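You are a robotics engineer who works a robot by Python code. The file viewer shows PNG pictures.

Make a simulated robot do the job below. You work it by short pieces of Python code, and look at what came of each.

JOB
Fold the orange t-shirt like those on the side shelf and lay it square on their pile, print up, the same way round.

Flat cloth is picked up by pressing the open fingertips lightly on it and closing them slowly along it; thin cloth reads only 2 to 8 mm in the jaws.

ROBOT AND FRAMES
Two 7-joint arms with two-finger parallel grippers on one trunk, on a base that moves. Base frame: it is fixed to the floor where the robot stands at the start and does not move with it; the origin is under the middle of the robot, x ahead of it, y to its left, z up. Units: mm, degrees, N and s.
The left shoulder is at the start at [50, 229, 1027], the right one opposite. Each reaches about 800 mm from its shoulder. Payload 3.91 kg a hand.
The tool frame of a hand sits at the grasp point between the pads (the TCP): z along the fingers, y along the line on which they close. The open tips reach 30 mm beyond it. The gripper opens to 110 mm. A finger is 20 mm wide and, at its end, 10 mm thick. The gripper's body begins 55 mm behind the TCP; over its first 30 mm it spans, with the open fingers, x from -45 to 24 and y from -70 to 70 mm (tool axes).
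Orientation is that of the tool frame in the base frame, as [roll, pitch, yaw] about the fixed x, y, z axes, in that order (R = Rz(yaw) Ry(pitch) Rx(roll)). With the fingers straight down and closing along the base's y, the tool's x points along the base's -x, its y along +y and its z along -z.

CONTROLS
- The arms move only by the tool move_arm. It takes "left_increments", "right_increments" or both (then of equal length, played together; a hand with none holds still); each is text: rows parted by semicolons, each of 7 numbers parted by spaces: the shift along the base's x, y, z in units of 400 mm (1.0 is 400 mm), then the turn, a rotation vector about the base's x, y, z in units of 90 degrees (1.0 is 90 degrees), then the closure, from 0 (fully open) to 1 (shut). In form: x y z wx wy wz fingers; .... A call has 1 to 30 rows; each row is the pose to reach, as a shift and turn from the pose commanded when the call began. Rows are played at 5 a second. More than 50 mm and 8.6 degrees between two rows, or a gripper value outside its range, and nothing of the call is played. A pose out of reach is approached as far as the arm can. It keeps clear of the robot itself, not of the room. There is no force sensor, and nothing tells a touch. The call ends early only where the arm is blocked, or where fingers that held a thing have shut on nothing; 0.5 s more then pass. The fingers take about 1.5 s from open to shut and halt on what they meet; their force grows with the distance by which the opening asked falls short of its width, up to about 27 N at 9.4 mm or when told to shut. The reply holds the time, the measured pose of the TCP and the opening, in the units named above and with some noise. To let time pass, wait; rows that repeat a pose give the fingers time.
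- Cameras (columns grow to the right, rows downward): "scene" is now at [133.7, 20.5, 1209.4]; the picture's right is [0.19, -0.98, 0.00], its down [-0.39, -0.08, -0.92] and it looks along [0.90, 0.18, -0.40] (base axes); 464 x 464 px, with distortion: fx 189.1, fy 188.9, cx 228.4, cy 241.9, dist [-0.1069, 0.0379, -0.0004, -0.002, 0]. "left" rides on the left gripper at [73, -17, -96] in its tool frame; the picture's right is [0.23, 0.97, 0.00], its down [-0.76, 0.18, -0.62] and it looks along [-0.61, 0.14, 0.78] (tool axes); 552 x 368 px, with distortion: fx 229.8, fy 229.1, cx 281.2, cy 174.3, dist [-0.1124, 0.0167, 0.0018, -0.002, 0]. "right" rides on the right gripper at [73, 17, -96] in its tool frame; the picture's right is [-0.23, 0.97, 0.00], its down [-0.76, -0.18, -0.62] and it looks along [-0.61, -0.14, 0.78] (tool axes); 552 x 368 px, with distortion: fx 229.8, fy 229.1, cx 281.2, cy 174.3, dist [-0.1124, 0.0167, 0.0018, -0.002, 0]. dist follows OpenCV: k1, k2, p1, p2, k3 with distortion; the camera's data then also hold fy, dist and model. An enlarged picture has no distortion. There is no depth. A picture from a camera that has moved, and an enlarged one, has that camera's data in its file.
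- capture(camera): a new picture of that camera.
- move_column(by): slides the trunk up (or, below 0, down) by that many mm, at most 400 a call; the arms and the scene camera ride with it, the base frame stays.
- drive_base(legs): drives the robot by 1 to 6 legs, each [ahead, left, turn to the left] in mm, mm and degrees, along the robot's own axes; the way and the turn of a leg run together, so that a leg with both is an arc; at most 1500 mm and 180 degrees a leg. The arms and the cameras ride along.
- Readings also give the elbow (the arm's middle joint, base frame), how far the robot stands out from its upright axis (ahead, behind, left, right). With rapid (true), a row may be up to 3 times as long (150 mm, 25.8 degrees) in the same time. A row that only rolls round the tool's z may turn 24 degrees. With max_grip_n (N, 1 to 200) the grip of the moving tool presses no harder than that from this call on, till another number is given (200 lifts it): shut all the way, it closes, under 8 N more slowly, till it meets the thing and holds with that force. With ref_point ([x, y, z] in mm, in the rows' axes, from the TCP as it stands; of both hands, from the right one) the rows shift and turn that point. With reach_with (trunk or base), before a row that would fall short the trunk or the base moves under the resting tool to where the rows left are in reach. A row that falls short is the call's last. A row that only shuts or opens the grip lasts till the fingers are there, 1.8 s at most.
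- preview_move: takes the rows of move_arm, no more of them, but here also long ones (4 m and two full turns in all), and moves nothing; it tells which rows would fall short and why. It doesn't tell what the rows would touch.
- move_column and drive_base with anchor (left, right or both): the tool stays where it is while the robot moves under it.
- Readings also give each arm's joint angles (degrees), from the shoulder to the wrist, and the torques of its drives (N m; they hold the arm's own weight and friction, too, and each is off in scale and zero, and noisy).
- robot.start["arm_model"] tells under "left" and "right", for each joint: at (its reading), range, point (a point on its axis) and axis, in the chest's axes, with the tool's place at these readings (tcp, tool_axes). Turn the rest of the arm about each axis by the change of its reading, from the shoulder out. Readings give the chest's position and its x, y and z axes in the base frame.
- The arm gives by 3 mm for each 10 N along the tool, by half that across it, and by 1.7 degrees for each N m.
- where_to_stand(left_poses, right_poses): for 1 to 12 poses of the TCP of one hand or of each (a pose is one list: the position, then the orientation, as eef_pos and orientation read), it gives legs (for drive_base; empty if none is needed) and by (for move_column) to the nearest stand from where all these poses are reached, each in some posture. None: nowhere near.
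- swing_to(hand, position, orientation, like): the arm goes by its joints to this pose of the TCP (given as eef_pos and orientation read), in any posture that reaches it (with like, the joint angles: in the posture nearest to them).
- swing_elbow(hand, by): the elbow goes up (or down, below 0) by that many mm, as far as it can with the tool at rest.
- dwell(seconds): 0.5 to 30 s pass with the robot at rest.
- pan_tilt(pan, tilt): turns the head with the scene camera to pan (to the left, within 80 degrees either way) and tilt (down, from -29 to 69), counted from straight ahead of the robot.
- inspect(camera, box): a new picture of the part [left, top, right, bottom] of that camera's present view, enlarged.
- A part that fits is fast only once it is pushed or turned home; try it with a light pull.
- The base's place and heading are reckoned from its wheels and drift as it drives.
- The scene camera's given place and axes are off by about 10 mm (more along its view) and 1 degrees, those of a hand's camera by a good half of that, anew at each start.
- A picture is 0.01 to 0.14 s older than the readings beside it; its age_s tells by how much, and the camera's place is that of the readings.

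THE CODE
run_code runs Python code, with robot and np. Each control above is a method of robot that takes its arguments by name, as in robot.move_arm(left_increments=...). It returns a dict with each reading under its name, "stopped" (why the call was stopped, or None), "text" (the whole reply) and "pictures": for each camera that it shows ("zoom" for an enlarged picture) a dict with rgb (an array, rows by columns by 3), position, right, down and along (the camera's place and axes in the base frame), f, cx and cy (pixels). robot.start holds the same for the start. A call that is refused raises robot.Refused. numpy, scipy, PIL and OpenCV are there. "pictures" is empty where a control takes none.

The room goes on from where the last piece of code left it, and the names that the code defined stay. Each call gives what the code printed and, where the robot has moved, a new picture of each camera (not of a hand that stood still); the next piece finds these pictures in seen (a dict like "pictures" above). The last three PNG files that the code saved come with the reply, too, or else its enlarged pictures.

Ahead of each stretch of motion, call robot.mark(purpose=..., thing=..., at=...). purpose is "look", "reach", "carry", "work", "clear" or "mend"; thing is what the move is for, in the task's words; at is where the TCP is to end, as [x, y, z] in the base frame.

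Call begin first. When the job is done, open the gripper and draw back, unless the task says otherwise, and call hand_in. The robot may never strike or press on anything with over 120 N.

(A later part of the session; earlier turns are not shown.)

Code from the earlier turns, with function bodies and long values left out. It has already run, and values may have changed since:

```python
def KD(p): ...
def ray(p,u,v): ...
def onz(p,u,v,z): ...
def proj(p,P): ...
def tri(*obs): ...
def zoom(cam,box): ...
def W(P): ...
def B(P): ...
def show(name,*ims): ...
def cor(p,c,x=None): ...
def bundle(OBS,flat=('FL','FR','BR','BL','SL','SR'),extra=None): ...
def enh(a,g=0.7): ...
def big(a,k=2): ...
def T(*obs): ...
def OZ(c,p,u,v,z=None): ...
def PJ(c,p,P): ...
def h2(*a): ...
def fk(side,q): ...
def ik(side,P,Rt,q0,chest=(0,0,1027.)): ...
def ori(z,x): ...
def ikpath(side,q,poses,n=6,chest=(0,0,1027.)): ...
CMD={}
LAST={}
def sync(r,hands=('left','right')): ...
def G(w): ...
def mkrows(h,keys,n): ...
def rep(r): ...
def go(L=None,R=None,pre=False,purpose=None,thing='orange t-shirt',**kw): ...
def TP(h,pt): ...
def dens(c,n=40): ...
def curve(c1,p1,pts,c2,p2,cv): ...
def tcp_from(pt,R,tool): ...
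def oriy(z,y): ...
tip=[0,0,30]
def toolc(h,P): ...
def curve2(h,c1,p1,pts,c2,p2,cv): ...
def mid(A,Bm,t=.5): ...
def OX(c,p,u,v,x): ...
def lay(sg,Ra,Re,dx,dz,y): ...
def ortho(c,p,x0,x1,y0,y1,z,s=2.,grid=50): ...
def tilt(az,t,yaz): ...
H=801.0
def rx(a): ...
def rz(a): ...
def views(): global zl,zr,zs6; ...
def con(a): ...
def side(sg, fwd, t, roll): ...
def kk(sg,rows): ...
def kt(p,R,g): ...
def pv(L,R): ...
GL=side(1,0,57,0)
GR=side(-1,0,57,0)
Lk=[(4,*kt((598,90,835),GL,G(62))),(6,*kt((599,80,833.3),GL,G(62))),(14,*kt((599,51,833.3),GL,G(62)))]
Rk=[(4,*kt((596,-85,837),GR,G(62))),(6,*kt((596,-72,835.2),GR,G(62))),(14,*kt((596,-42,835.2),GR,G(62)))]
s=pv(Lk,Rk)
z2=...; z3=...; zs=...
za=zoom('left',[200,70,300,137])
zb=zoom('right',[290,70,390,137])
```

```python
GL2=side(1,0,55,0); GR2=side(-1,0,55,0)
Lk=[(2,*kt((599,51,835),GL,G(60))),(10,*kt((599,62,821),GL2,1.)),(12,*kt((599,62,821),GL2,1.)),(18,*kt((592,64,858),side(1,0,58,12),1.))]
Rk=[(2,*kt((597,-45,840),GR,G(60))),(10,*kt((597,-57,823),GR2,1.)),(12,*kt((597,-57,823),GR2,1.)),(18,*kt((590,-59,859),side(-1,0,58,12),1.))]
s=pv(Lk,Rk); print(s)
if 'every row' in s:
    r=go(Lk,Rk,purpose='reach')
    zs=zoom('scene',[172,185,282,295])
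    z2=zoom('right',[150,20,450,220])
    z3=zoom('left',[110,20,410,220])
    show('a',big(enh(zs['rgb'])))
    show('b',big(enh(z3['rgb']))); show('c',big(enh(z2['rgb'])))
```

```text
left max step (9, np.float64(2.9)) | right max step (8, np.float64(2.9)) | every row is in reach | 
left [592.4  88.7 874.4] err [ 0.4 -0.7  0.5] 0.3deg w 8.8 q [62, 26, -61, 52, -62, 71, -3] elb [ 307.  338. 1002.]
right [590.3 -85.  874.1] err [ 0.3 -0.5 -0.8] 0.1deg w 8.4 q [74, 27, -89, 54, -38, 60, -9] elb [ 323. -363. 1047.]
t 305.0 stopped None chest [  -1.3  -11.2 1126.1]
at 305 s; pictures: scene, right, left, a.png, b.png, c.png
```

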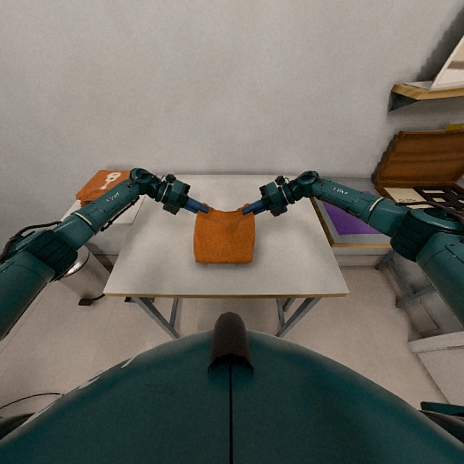

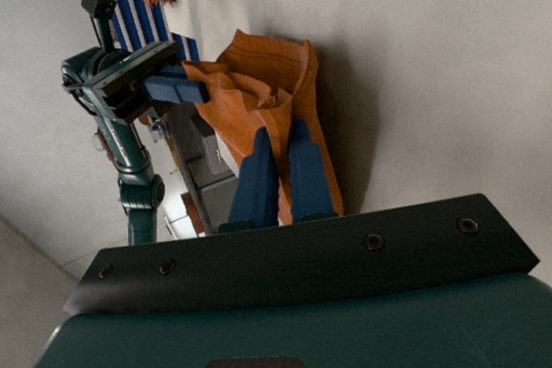

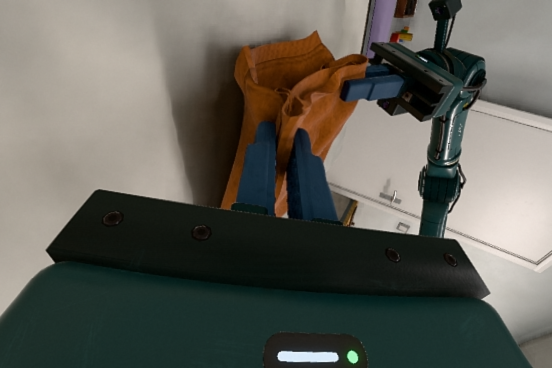

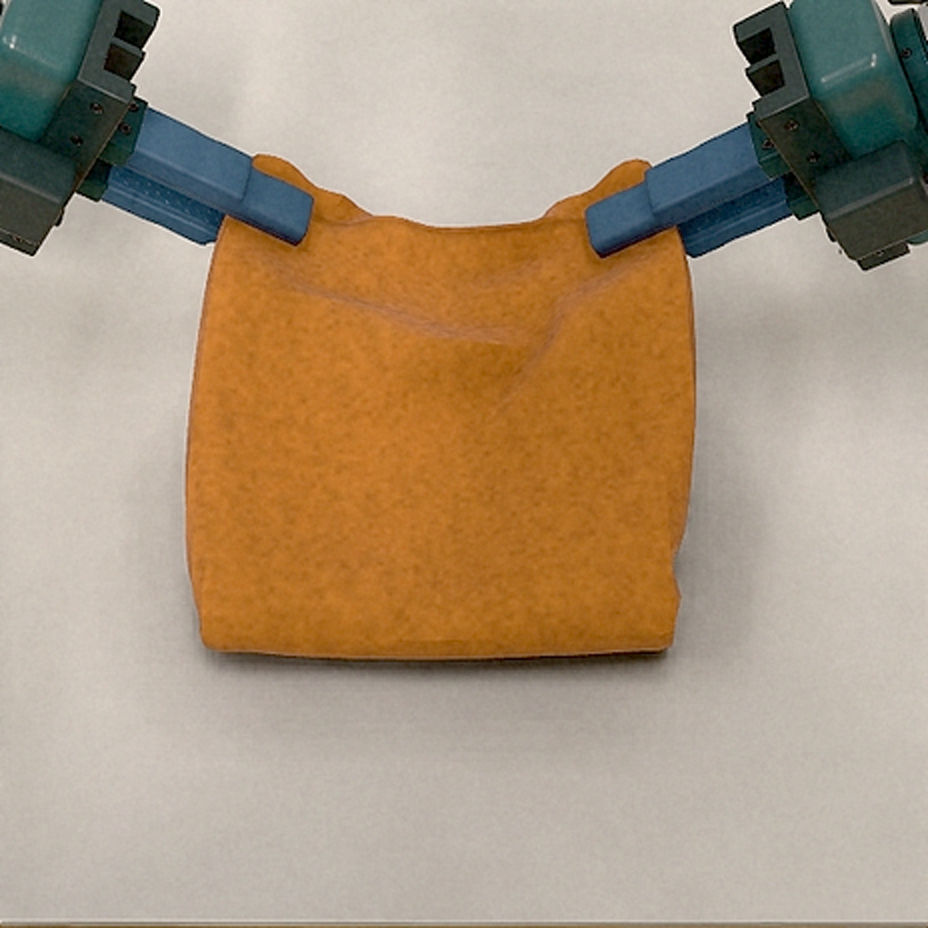

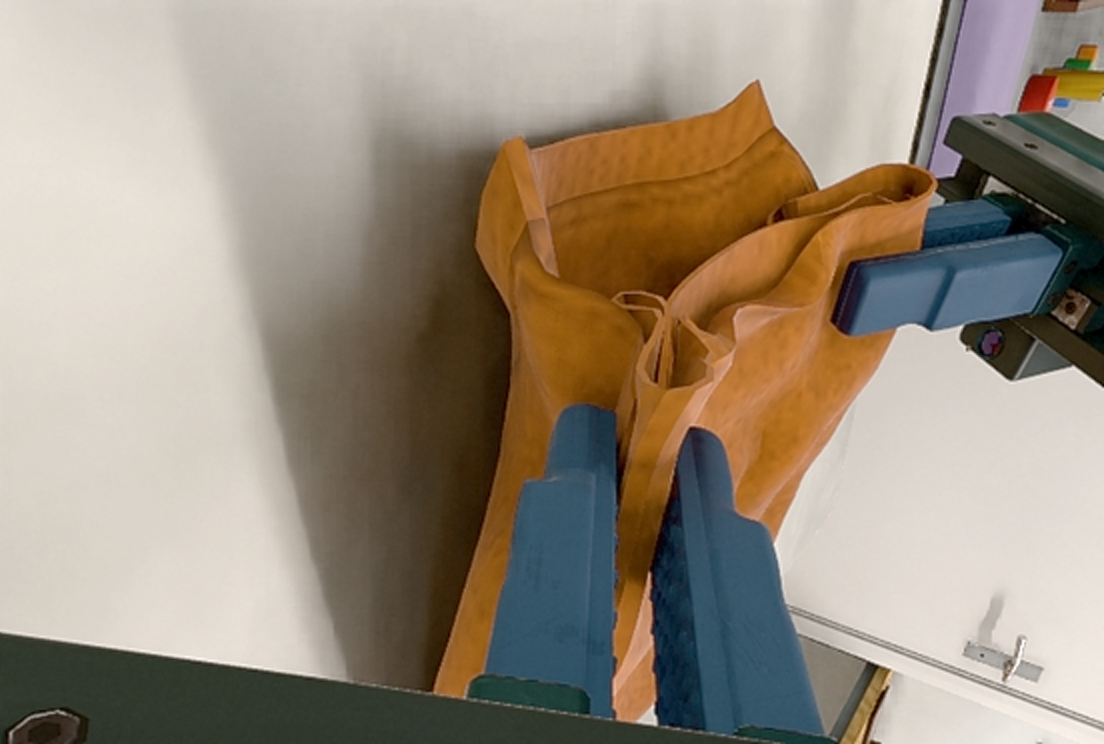

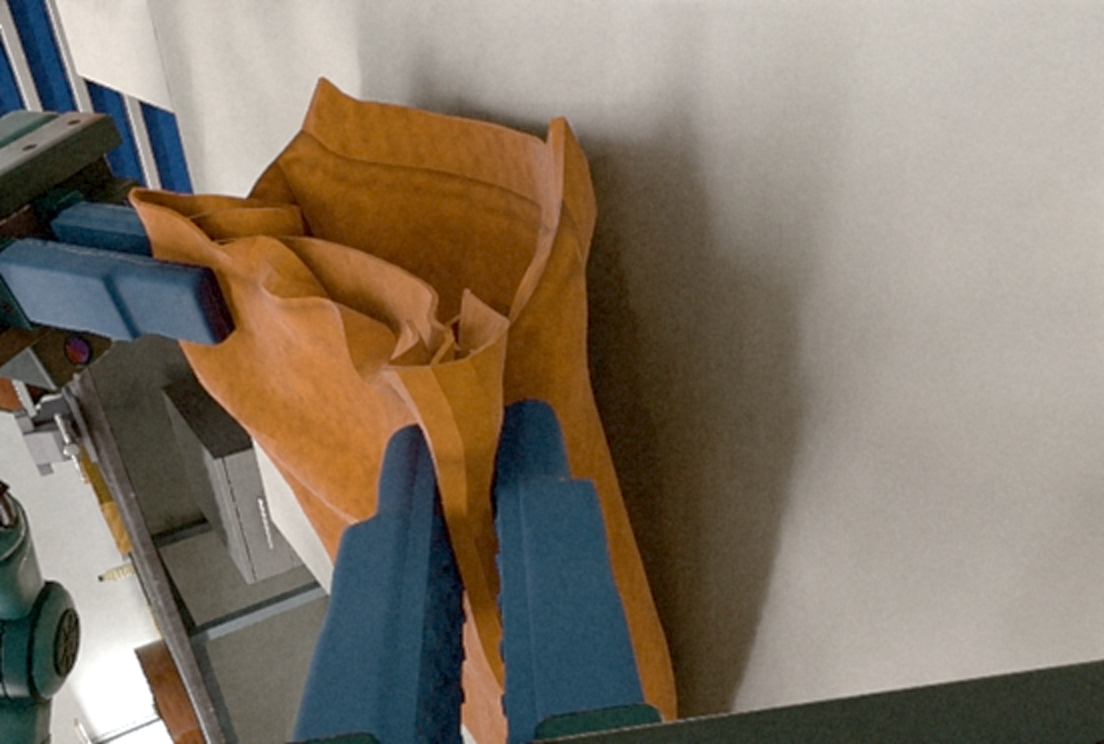

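```python
Lk=kk(1,[(6,(550,65,935),0,66,42),(12,(485,65,990),0,75,72),(19,(475,65,1068),0,82,95)])
Rk=kk(-1,[(6,(549,-60,935),0,66,42),(12,(485,-60,990),0,75,72),(19,(475,-60,1068),0,82,95)])
s=pv(Lk,Rk); print(s)
if 'every row' in s:
    r=go(Lk,Rk,purpose='carry')
    zs=zoom('scene',[170,120,300,280])
    pr=robot.capture(camera='right')['pictures']['right']
    z2=zoom('right',[0,0,400,267])
    z3=zoom('left',[150,0,450,220])
    show('a',big(enh(zs['rgb'])))
    show('b',big(enh(z2['rgb'])),enh(z3['rgb']))
```

```text
left max step (16, np.float64(6.0)) | right max step (16, np.float64(6.0)) | every row is in reach | 
left [ 475.2   94.4 1072.2] err [ 0.2 -0.3  0. ] 0.1deg w 8.6 q [48, 42, -34, 98, -53, 64, -62] elb [235. 419. 980.]
right [ 474.8  -89.3 1071.1] err [-0.2  0.4 -1.1] 0.2deg w 8.0 q [64, 49, -59, 98, -37, 51, -72] elb [ 246. -464. 1040.]
t 309.4 stopped None chest [  -1.2  -11.1 1126.1]
at 310 s; pictures: scene, right, left, a.png, b.png
```

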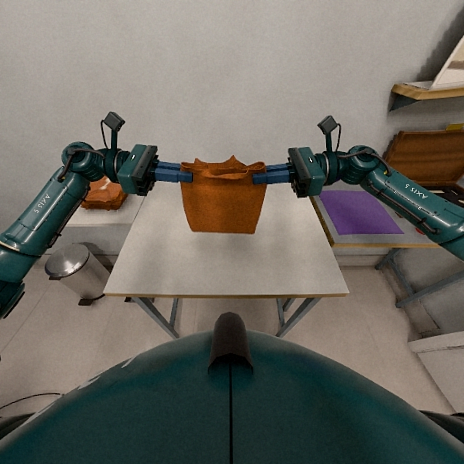

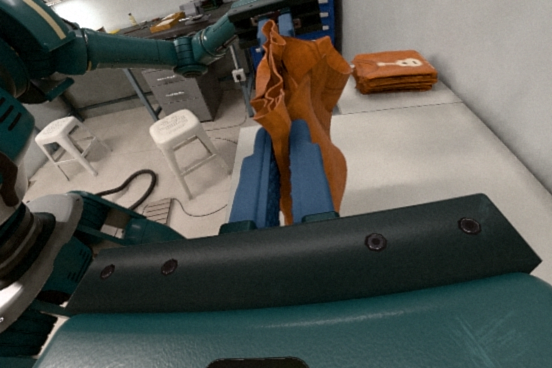

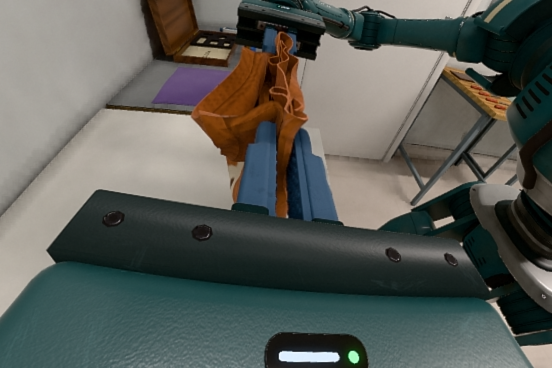

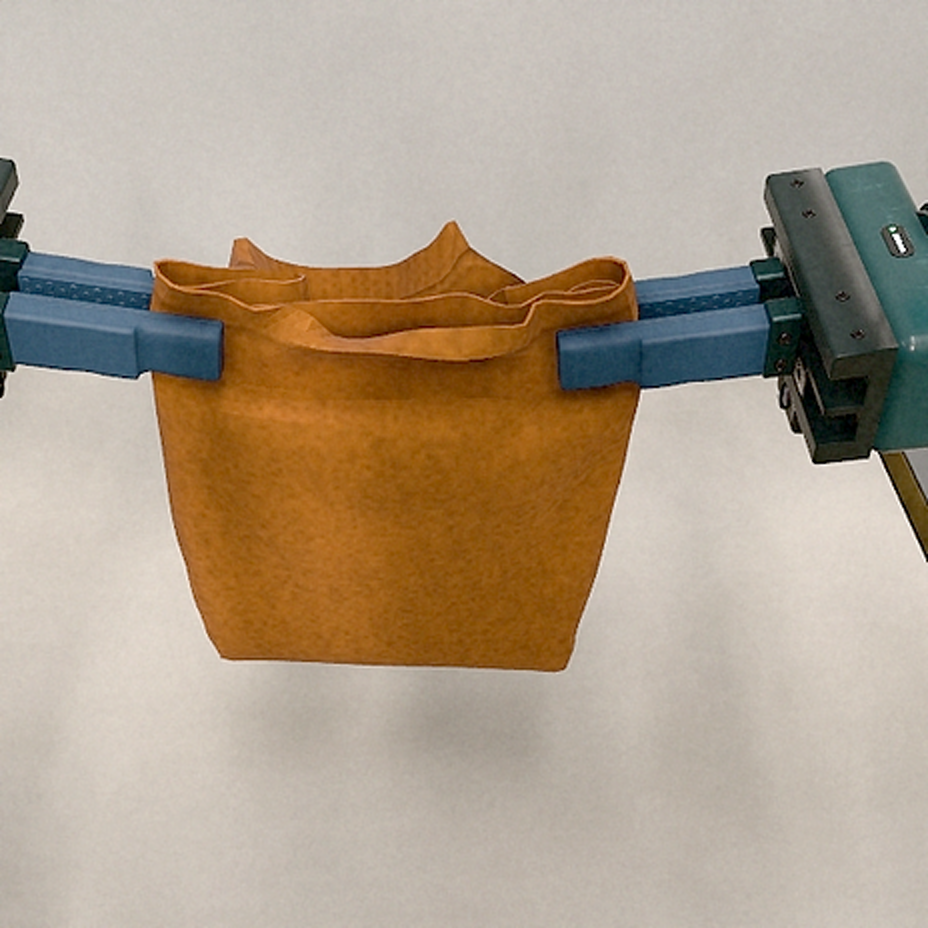

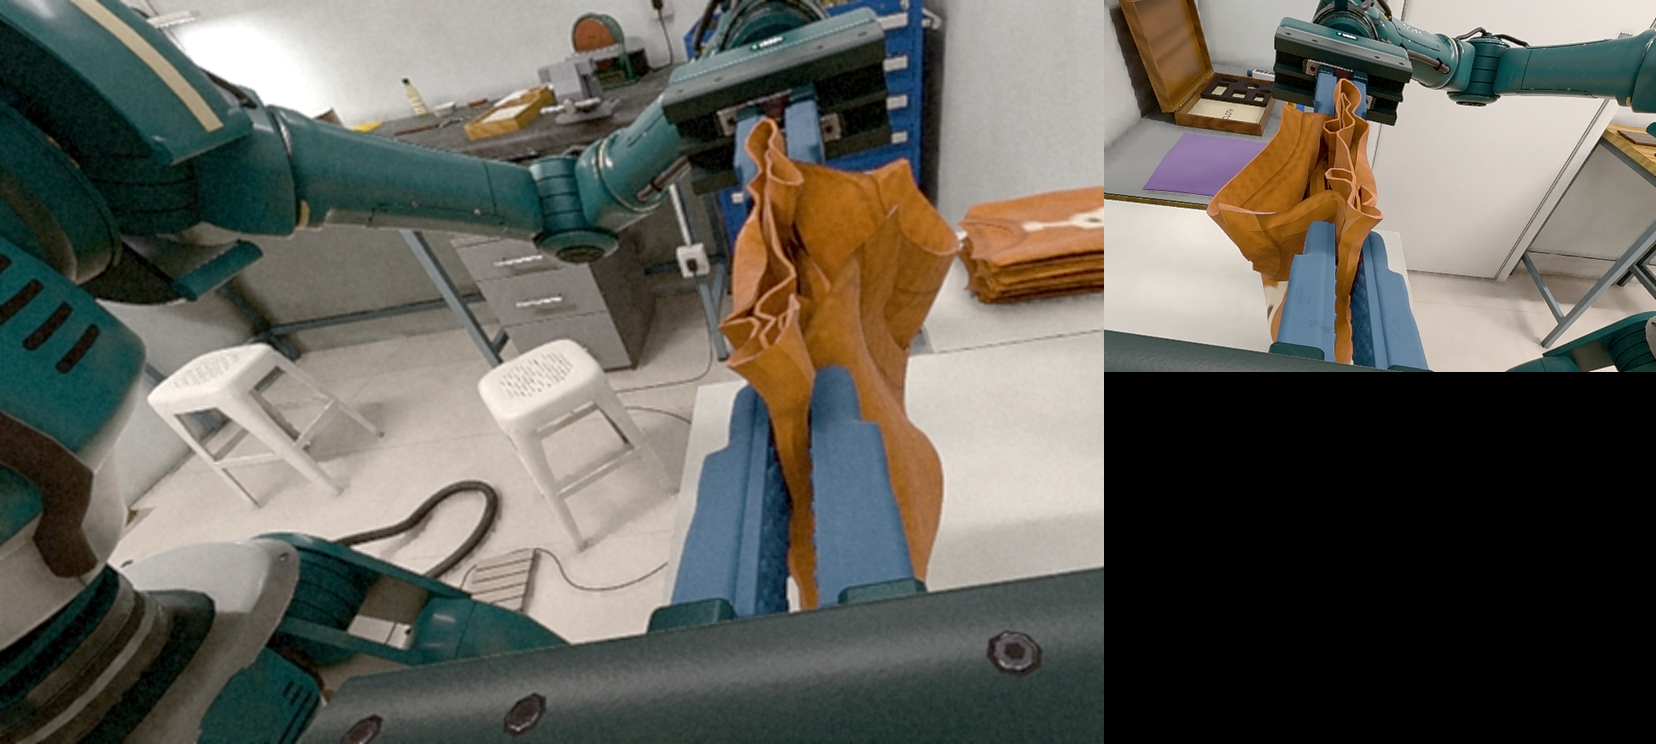

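```python
for nm,(u,v) in dict(stool1=(583,548),stool2=(678,492),ped1=(535,552),ped2=(465,585),ped3=(525,610),cab=(590,592),cab2=(665,566),hose=(440,572),hose2=(497,505)).items():
    print(nm,OZ('right',z2,*h2(u,v),5).round(0))
print('hang corners',[OZ('scene',zs,*h2(u,v),z).round(0).tolist() for u,v in [(222,658),(568,670)] for z in (880,890,900)])
print([k for k in r.keys()]); print([ (k,r[k]) for k in r if 'stand' in k or 'base' in k or 'out' in k])
print(pv([(1,None,None,None)],None))
for bx in (80,100):
  for x,z,fwd,t,roll in [(865,1050,35,82,110),(865,1050,45,82,110),(790,985,28,75,130),(790,985,20,75,130),(700,885,10,58,180),(700,885,5,52,180)]:
    out=[]
    for h,sg in(('left',1),('right',-1)):
        R=side(sg,fwd,t,roll); P=tcp_from((x,497+sg*62,z),R,tip)
        q,e=ik(h,P,R,np.array(LAST[h+'_joint angles'],float),(bx,510,1126)); out.append((q.round(0).astype(int).tolist(),round(e,1)))
    print(bx,(x,z,fwd,t,roll),out)
```

```text
stool1 [-299.  774.    5.]
stool2 [-33. 958.   5.]
ped1 [-452.  778.    5.]
ped2 [-637.  683.    5.]
ped3 [-414.  578.    5.]
cab [-237.  616.    5.]
cab2 [-33. 677.   5.]
hose [-743.  741.    5.]
hose2 [-659.  997.    5.]
hang corners [[483.0, 96.0, 880.0], [473.0, 93.0, 890.0], [464.0, 90.0, 900.0], [475.0, -83.0, 880.0], [466.0, -81.0, 890.0], [457.0, -79.0, 900.0]]
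['stopped', 'text', 't', 'left_eef_pos', 'left_orientation', 'left_grip_width', 'left_joint angles', 'left_joint torques', 'left_elbow', 'right_eef_pos', 'right_orientation', 'right_grip_width', 'right_joint angles', 'right_joint torques', 'right_elbow', "left joints allow a turn about the tool's z of", "right joints allow a turn about the tool's z of", 'trunk travel left (down, up)', 'robot x, y, heading', 'stands out', 'chest position', 'chest axes', 'head pan, tilt', 'pictures']
[("left joints allow a turn about the tool's z of", [120.0, -300.0]), ("right joints allow a turn about the tool's z of", [300.0, -120.0]), ('stands out', [530.0, 300.0, 500.0, 530.0])]
left max step (0, np.float64(0.0)) | every row is in reach | 
80 (865, 1050, 35, 82, 110) [([82, 2, -34, 8, -65, 53, -105], np.float64(0.4)), ([83, 5, -53, 8, -45, 54, -107], np.float64(0.7))]
80 (865, 1050, 45, 82, 110) [([70, 11, -41, 42, -81, 34, -75], np.float64(0.2)), ([76, 19, -61, 43, -55, 29, -83], np.float64(0.2))]
80 (790, 985, 28, 75, 130) [([62, 17, -39, 52, -77, 52, -102], np.float64(0.0)), ([68, 25, -57, 51, -55, 47, -109], np.float64(0.0))]
80 (790, 985, 20, 75, 130) [([68, 13, -37, 35, -71, 64, -116], np.float64(0.1)), ([72, 18, -55, 34, -51, 61, -120], np.float64(0.1))]
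80 (700, 885, 10, 58, 180) [([55, 19, -38, 59, -87, 71, -155], np.float64(0.3)), ([54, 21, -37, 58, -86, 73, -157], np.float64(0.0))]
80 (700, 885, 5, 52, 180) [([61, 17, -43, 52, -87, 76, -158], np.float64(0.0)), ([60, 20, -42, 52, -86, 78, -160], np.float64(0.0))]
100 (865, 1050, 35, 82, 110) [([71, 11, -37, 37, -72, 47, -88], np.float64(0.0)), ([76, 17, -57, 36, -48, 44, -94], np.float64(0.0))]
100 (865, 1050, 45, 82, 110) [([67, 16, -44, 53, -85, 31, -66], np.float64(0.0)), ([75, 24, -65, 53, -57, 24, -75], np.float64(0.0))]
100 (790, 985, 28, 75, 130) [([59, 21, -40, 61, -78, 50, -97], np.float64(0.1)), ([66, 29, -59, 60, -56, 43, -105], np.float64(0.1))]
100 (790, 985, 20, 75, 130) [([63, 17, -38, 48, -72, 61, -109], np.float64(0.0)), ([69, 24, -56, 47, -52, 57, -115], np.float64(0.0))]
100 (700, 885, 10, 58, 180) [([52, 22, -39, 66, -87, 70, -151], np.float64(0.3)), ([55, 28, -47, 66, -78, 67, -154], np.float64(0.2))]
100 (700, 885, 5, 52, 180) [([57, 20, -42, 61, -88, 76, -153], np.float64(0.2)), ([60, 26, -50, 61, -79, 73, -156], np.float64(0.3))]
at 310 s; pictures: scene
```

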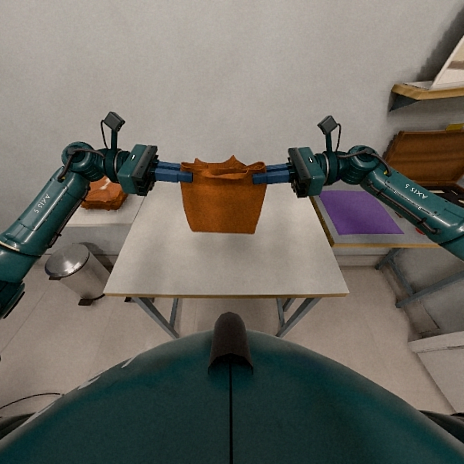

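```python
ps=robot.capture(camera='scene')['pictures']['scene']
zf=zoom('scene',[0,290,200,464])
show('a',big(enh(zf['rgb'])),ortho('scene',ps,-200,1000,-400,1200,3,s=.6,grid=100))
for u,v in [(0,407),(20,400),(45,394),(60,395)]: print(OZ('scene',ps,u,v,3).round(0))
print(r['robot x, y, heading'], robot.start['stands out'])
```

```text
[  58. 1167.    3.]
[  75. 1096.    3.]
[ 90. 987.   3.]
[ 84. 906.   3.]
[281.5, -38.5, 7.5] [450.0, 300.0, 490.0, 400.0]
at 310 s; pictures: a.png
```

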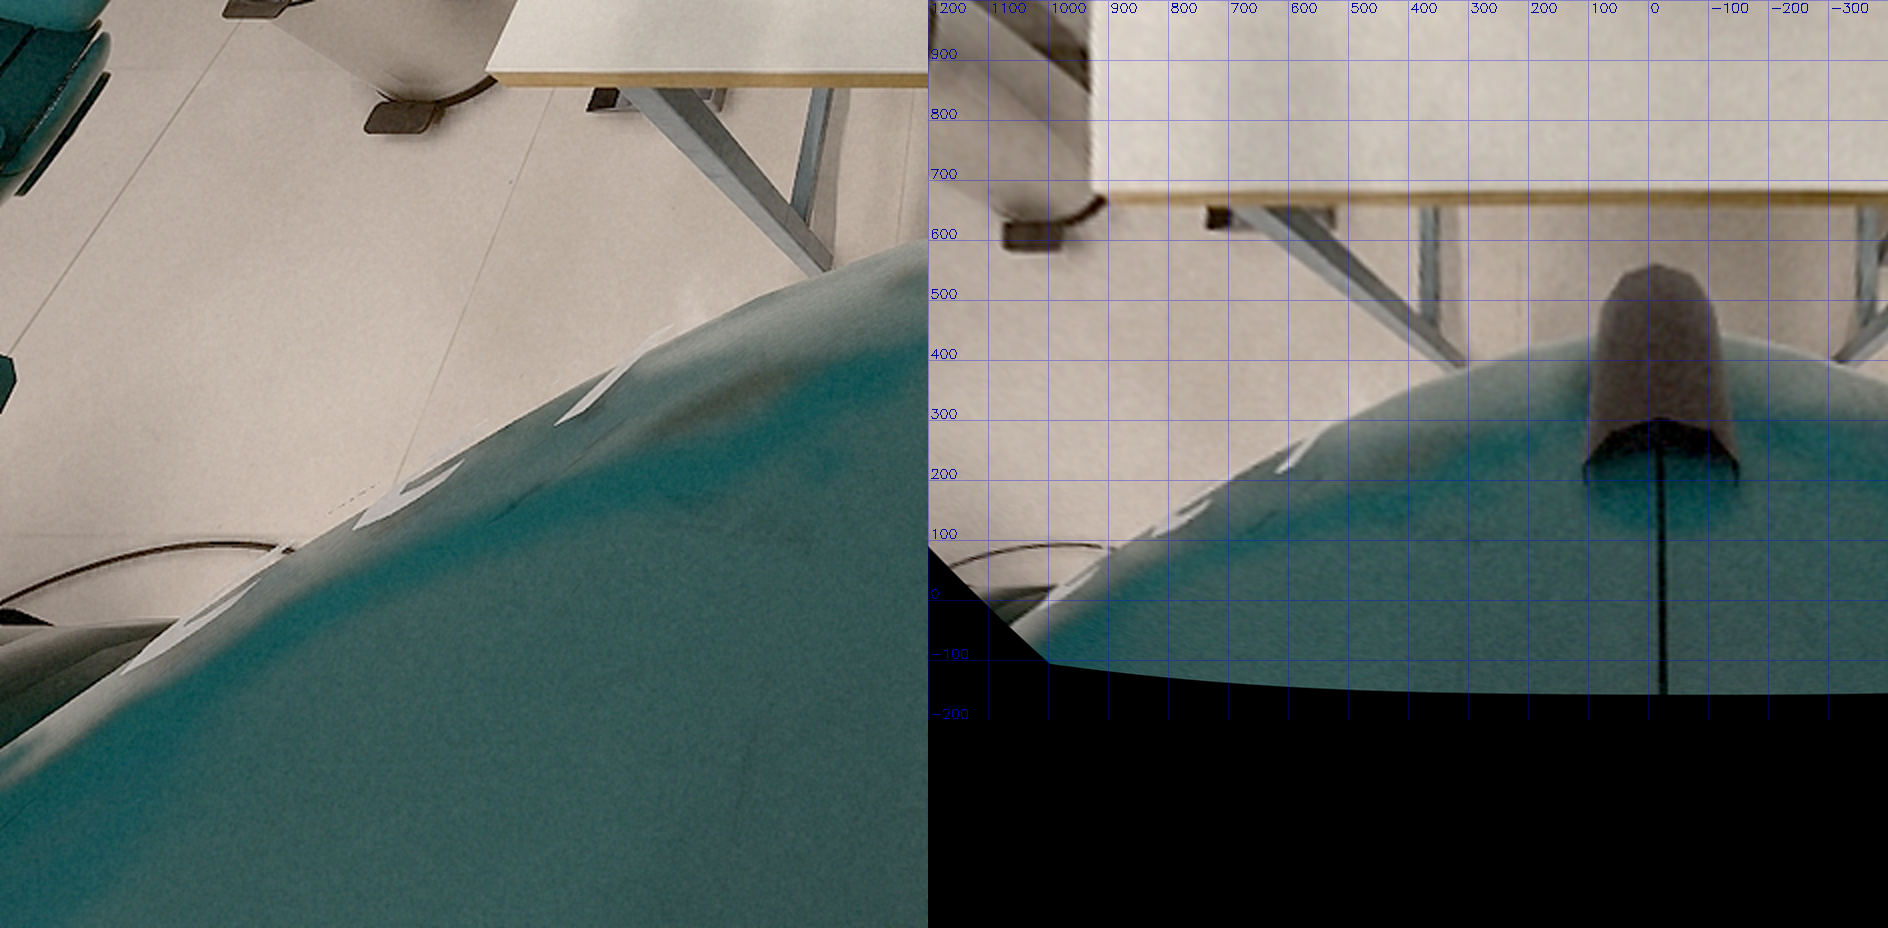

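```python
def ray_y(c,p,u,v,ys):
    a=OZ(c,p,u,v,900); b=OZ(c,p,u,v,300); return [(a+(b-a)*(y-a[1])/(b[1]-a[1])).round(0).tolist() for y in ys]
print('hip',ray_y('right',z2,*h2(298,560),[-100,-50,-11,40,100]))
print('knee',ray_y('right',pr,186,238,[-11,60,110,160]))
pl=robot.capture(camera='left')['pictures']['left']
print('hipL',ray_y('left',pl,470,190,[80,30,-11,-60,-120]))
print('kneeL',ray_y('left',pl,378,228,[-11,-80,-130,-180]))
show('a',big(enh(pr['rgb']))[300:736,:500],big(enh(pl['rgb']))[300:736,600:])
```

```text
hip [[361.0, -100.0, 1075.0], [274.0, -50.0, 1019.0], [206.0, -11.0, 975.0], [118.0, 40.0, 918.0], [13.0, 100.0, 851.0]]
knee [[299.0, -11.0, 868.0], [217.0, 60.0, 740.0], [159.0, 110.0, 650.0], [101.0, 160.0, 560.0]]
hipL [[326.0, 80.0, 1055.0], [250.0, 30.0, 1005.0], [188.0, -11.0, 964.0], [113.0, -60.0, 914.0], [22.0, -120.0, 854.0]]
kneeL [[279.0, -11.0, 848.0], [206.0, -80.0, 737.0], [153.0, -130.0, 657.0], [101.0, -180.0, 577.0]]
at 310 s; pictures: a.png
```

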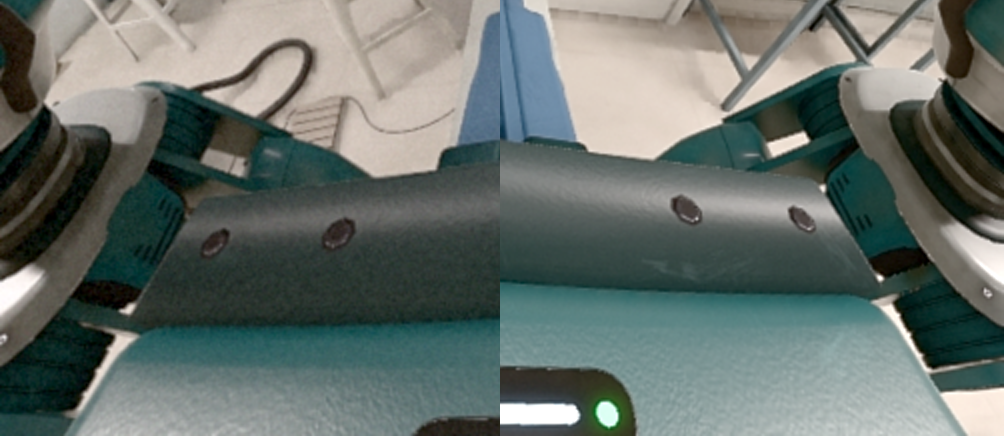

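```python
robot.mark(purpose='carry',thing='orange t-shirt',at=[float(v) for v in B(CMD['right'][0]+np.array([94,494,0]))])
r=robot.drive_base(legs=[[94,494,0]])
sync(r); rep(r); print(r['robot x, y, heading'])
zs=zoom('scene',[130,120,330,320])
pr=robot.capture(camera='right')['pictures']['right']; pl=robot.capture(camera='left')['pictures']['left']
show('a',big(enh(zs['rgb'])))
```

```text
left [ 574.8  597.7 1072.2] err [0. 0. 0.] 0.0deg w 8.6 q [48, 42, -34, 98, -53, 64, -62] elb [336. 923. 979.]
right [ 574.3  414.  1070.9] err [0. 0. 0.] 0.0deg w 8.0 q [64, 49, -59, 98, -37, 51, -72] elb [ 344.   40. 1040.]
t 314.9 stopped None chest [  98.3  493.1 1125.9]
[314.6, 472.5, 7.2]
at 316 s; pictures: scene, right, left, a.png
```

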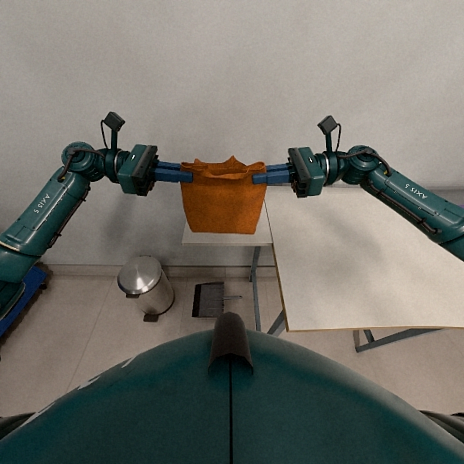

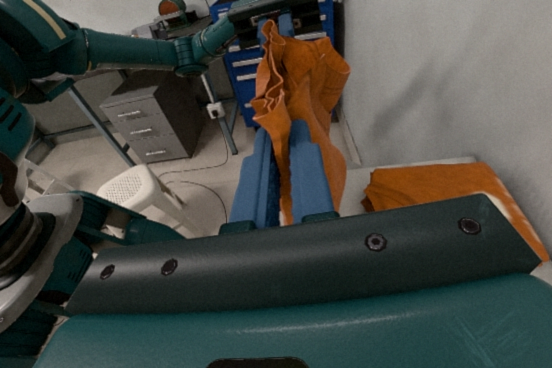

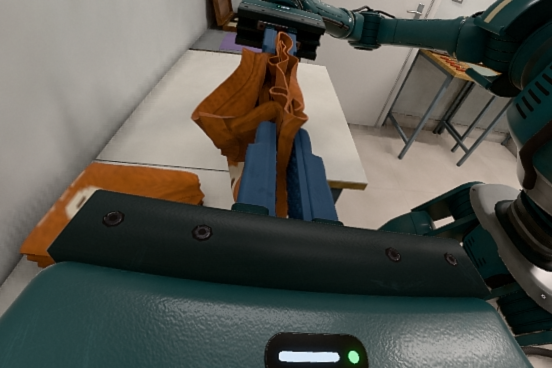

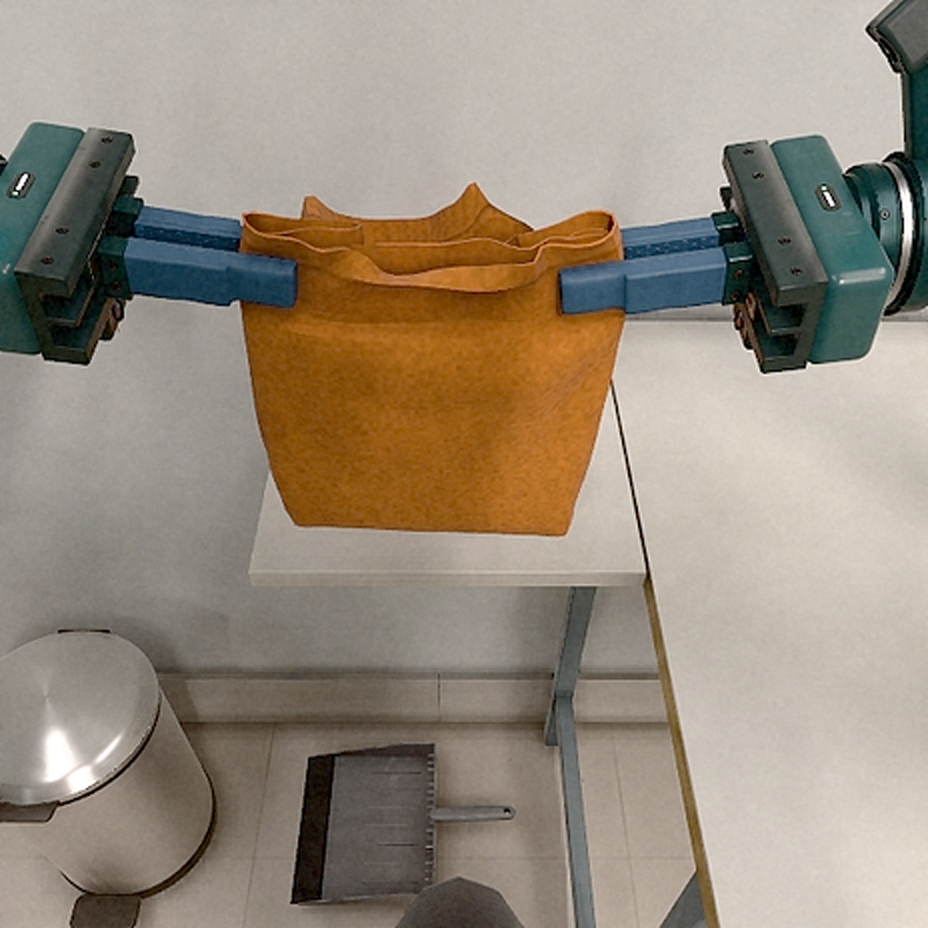

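```python
for nm,(u,v) in dict(shelfFL=(249,573),shelfFR=(645,574),seam=(612,385),back1=(640,321),back2=(900,320),tabL=(718,920)).items():
    print(nm,OZ('scene',zs,*h2(u,v),H).round(1))
z2=zoom('right',[340,130,552,272]); z3=zoom('left',[0,130,240,290])
show('a',ortho('right',z2,600,960,360,660,860,s=2.2),ortho('left',z3,600,960,360,660,860,s=2.2))
show('b',enh(z2['rgb']),enh(z3['rgb']))
```

```text
shelfFL [607.5 648.2 801. ]
shelfFR [606.6 351.7 801. ]
seam [832.1 348.4 801. ]
back1 [934.4 307.7 801. ]
back2 [936.6  45.9 801. ]
tabL [357.9 348.3 801. ]
at 316 s; pictures: a.png, b.png
```

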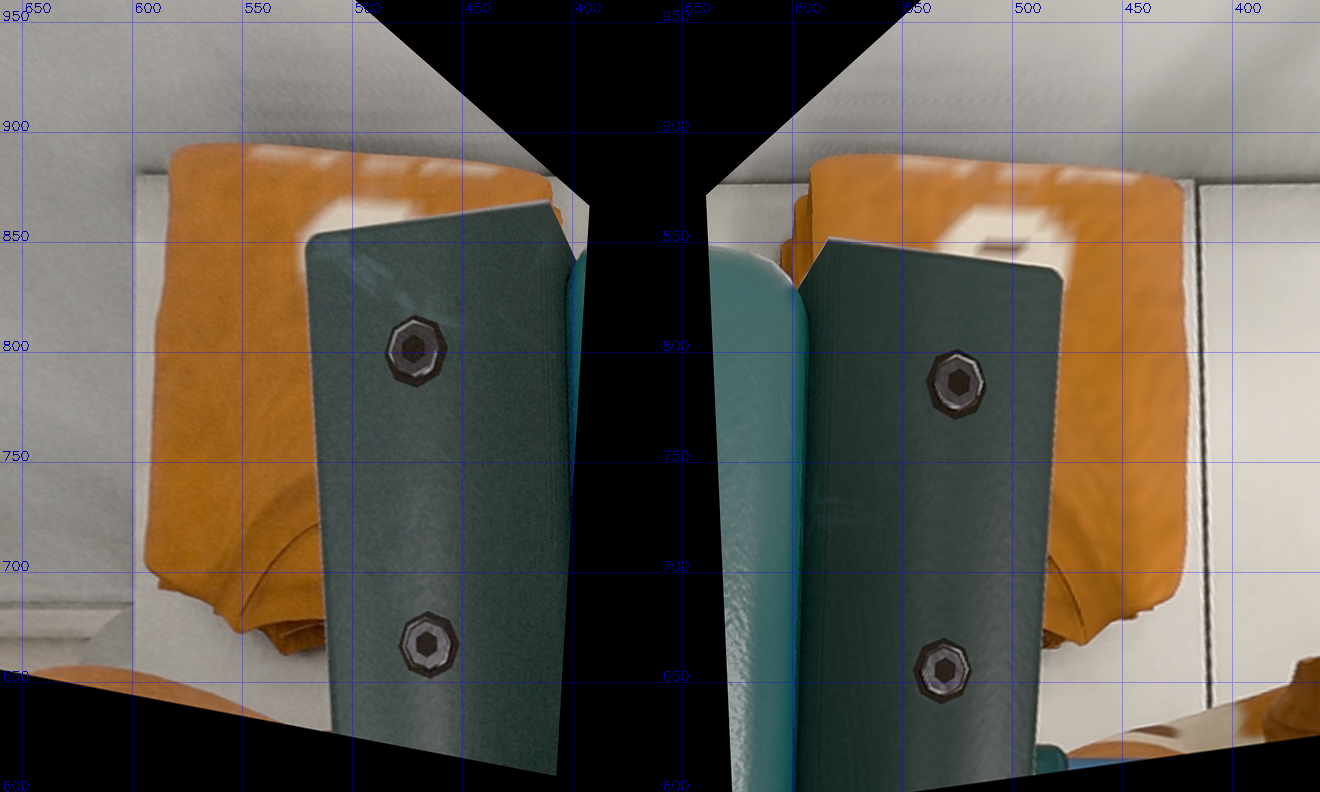

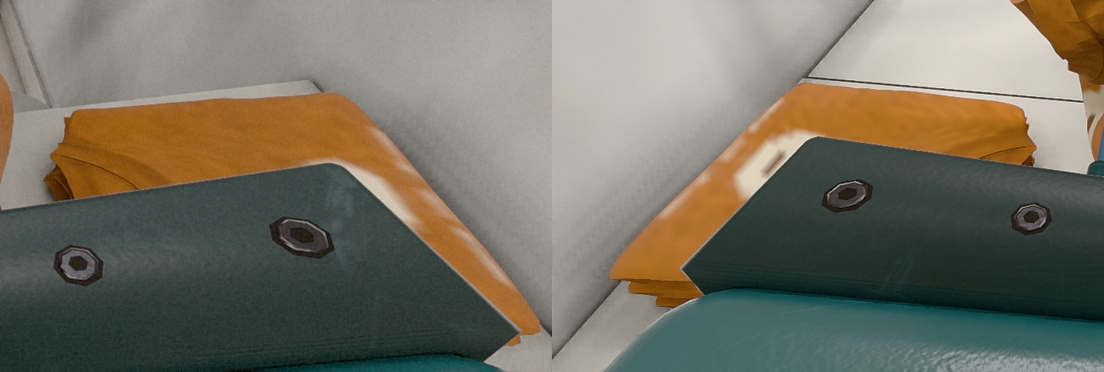

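```python
YAW=-3.; PC=np.array([777.,503.,0])
def pk(sg,rows,half=62.5):
    out=[]
    for row in rows:
        t,(x,dy,z),fwd,tl,roll=row[:5]; g=row[5] if len(row)>5 else None
        R=rz(YAW)@side(sg,fwd,tl,roll); p=PC+rz(YAW)@np.array([x-777.,sg*half+dy,z])
        out.append((t,tcp_from(p,R,tip),R,g))
    return out
rows=[(9,(715,0,1074),12,82,100),(20,(860,0,1068),35,82,108)]
Lk=pk(1,rows); Rk=pk(-1,rows)
s=pv(Lk,Rk); print(s)
if 'every row' in s:
    r=go(Lk,Rk,purpose='carry')
    zs=zoom('scene',[165,110,295,260])
    show('a',big(enh(zs['rgb'])),ortho('scene',zs,600,960,360,660,856,s=2.2))
```

```text
left max step (18, np.float64(2.7)) | right max step (17, np.float64(2.6)) | every row is in reach | 
left [ 847.1  586.4 1071.2] err [-0.3  0.1 -1. ] 0.2deg w 8.4 q [76, 12, -38, 30, -67, 53, -90] elb [ 449.  773. 1065.]
right [ 838.3  412.1 1073.2] err [-0.1 -0.7  1. ] 0.1deg w 8.0 q [76, 20, -61, 47, -53, 35, -81] elb [ 438.  172. 1065.]
t 320.8 stopped None chest [  98.6  493.5 1125.9]
at 321 s; pictures: scene, right, left, a.png
```

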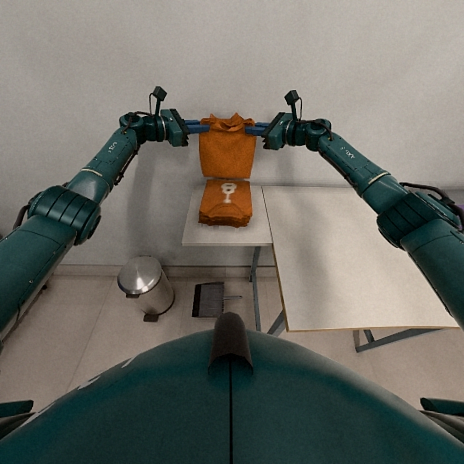

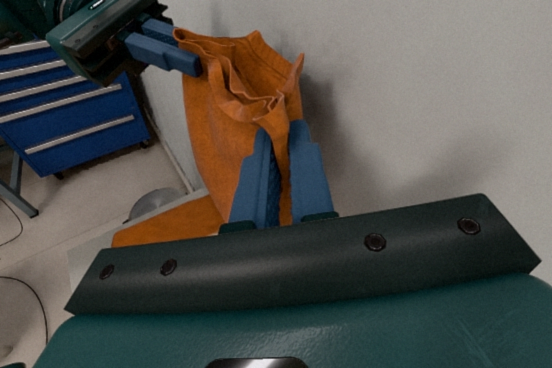

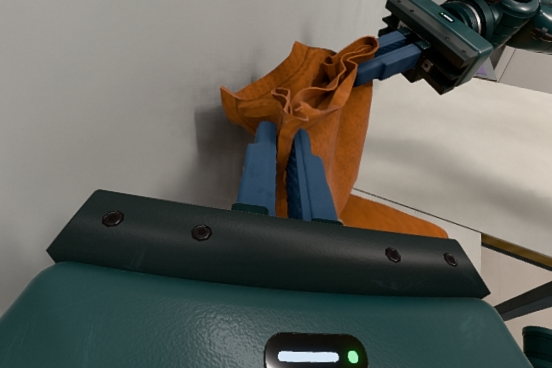

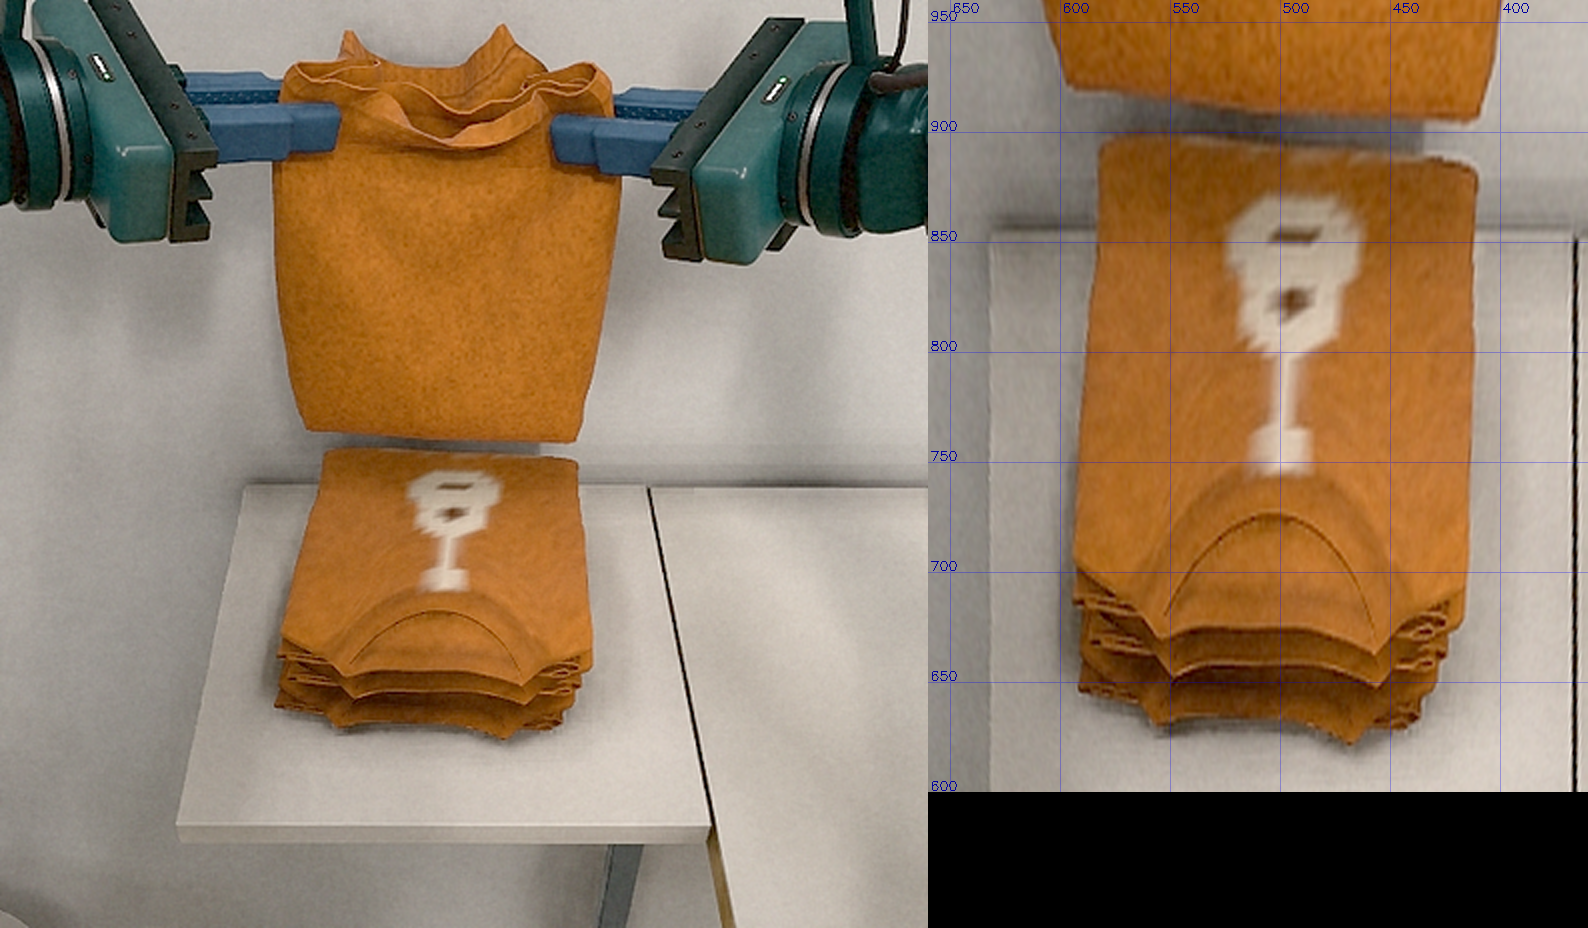

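```python
rows=[(4,(860,-3,1040),34,81,111),(9,(832,-3,1010),29,77,124),(15,(785,-2,975),21,71,143)]
Lk=pk(1,rows); Rk=pk(-1,rows)
s=pv(Lk,Rk); print(s)
if 'every row' in s:
    r=go(Lk,Rk,purpose='carry')
    zs=zoom('scene',[175,130,285,240])
    z2=zoom('right',[100,0,480,253]); z3=zoom('left',[70,0,450,253])
    show('a',big(enh(zs['rgb'])))
    show('b',enh(z3['rgb']),enh(z2['rgb']))
```

```text
left max step (11, np.float64(4.8)) | right max step (11, np.float64(4.8)) | every row is in reach | 
left [779.9 590.1 984.5] err [ 0.5  0.1 -0.3] 0.2deg w 8.4 q [66, 18, -41, 43, -70, 65, -124] elb [ 429.  807. 1019.]
right [770.1 411.9 985.1] err [-0.  -0.3  0.3] 0.2deg w 5.8 q [69, 27, -62, 57, -57, 47, -118] elb [ 416.  140. 1032.]
t 324.8 stopped None chest [  98.6  493.5 1125.7]
at 326 s; pictures: scene, right, left, a.png, b.png
```

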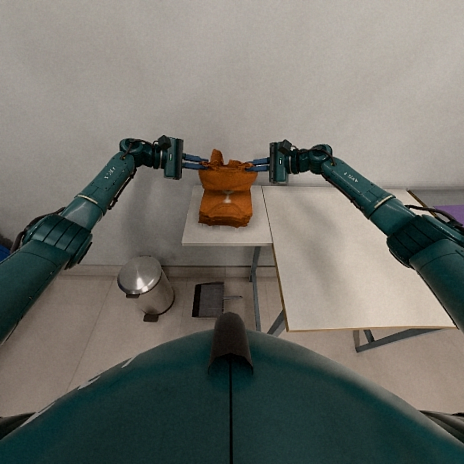

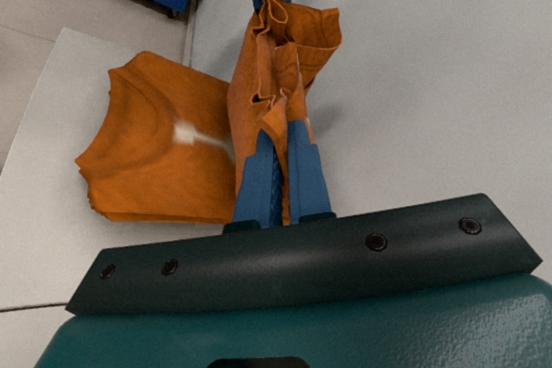

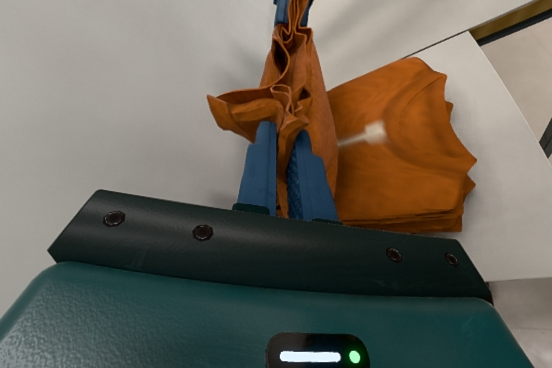

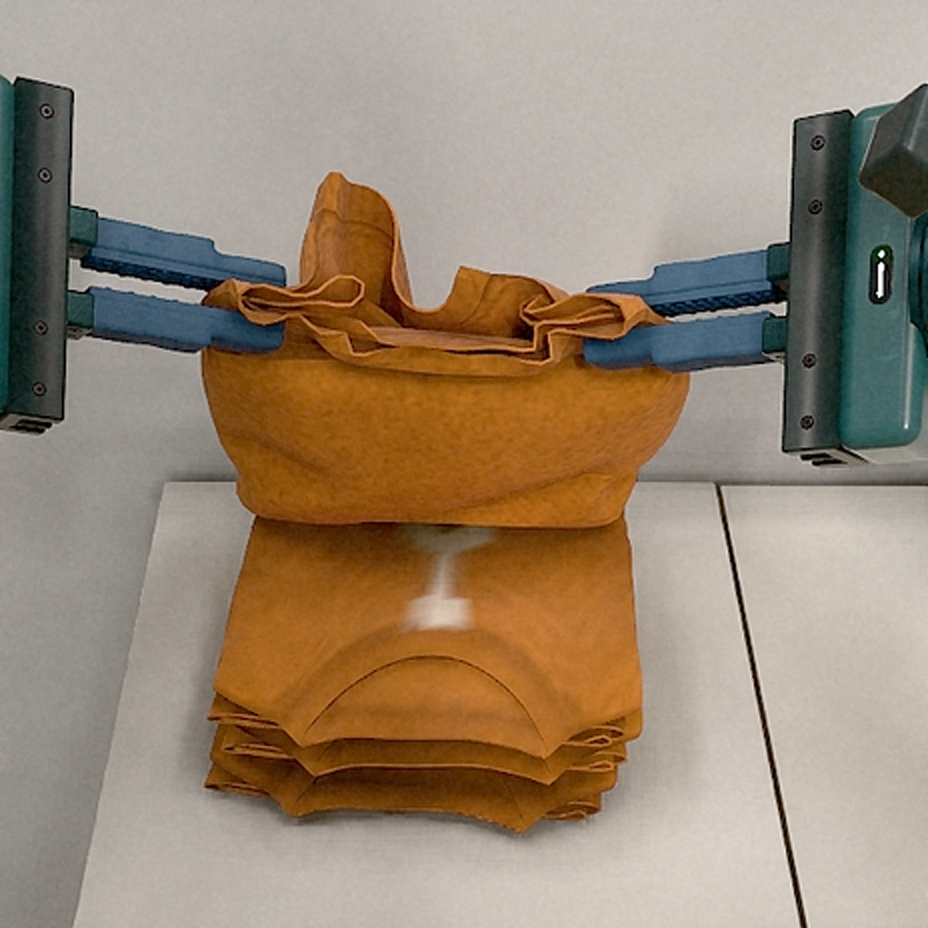

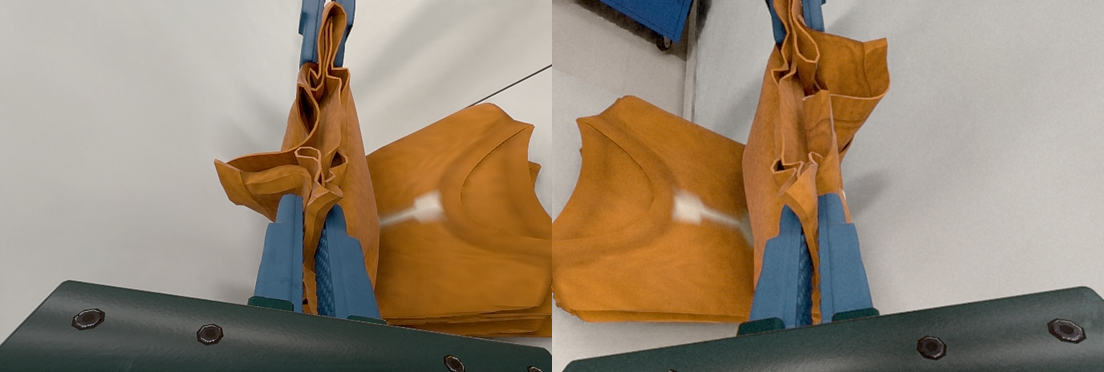

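```python
za=zoom('right',[215,0,365,160]); zb=zoom('left',[215,0,365,150]); zc=zoom('scene',[215,150,265,185])
show('a',big(enh(za['rgb'])),enh(zb['rgb']))
show('b',big(enh(zc['rgb'])))
```

```text
at 329 s; pictures: a.png, b.png
```

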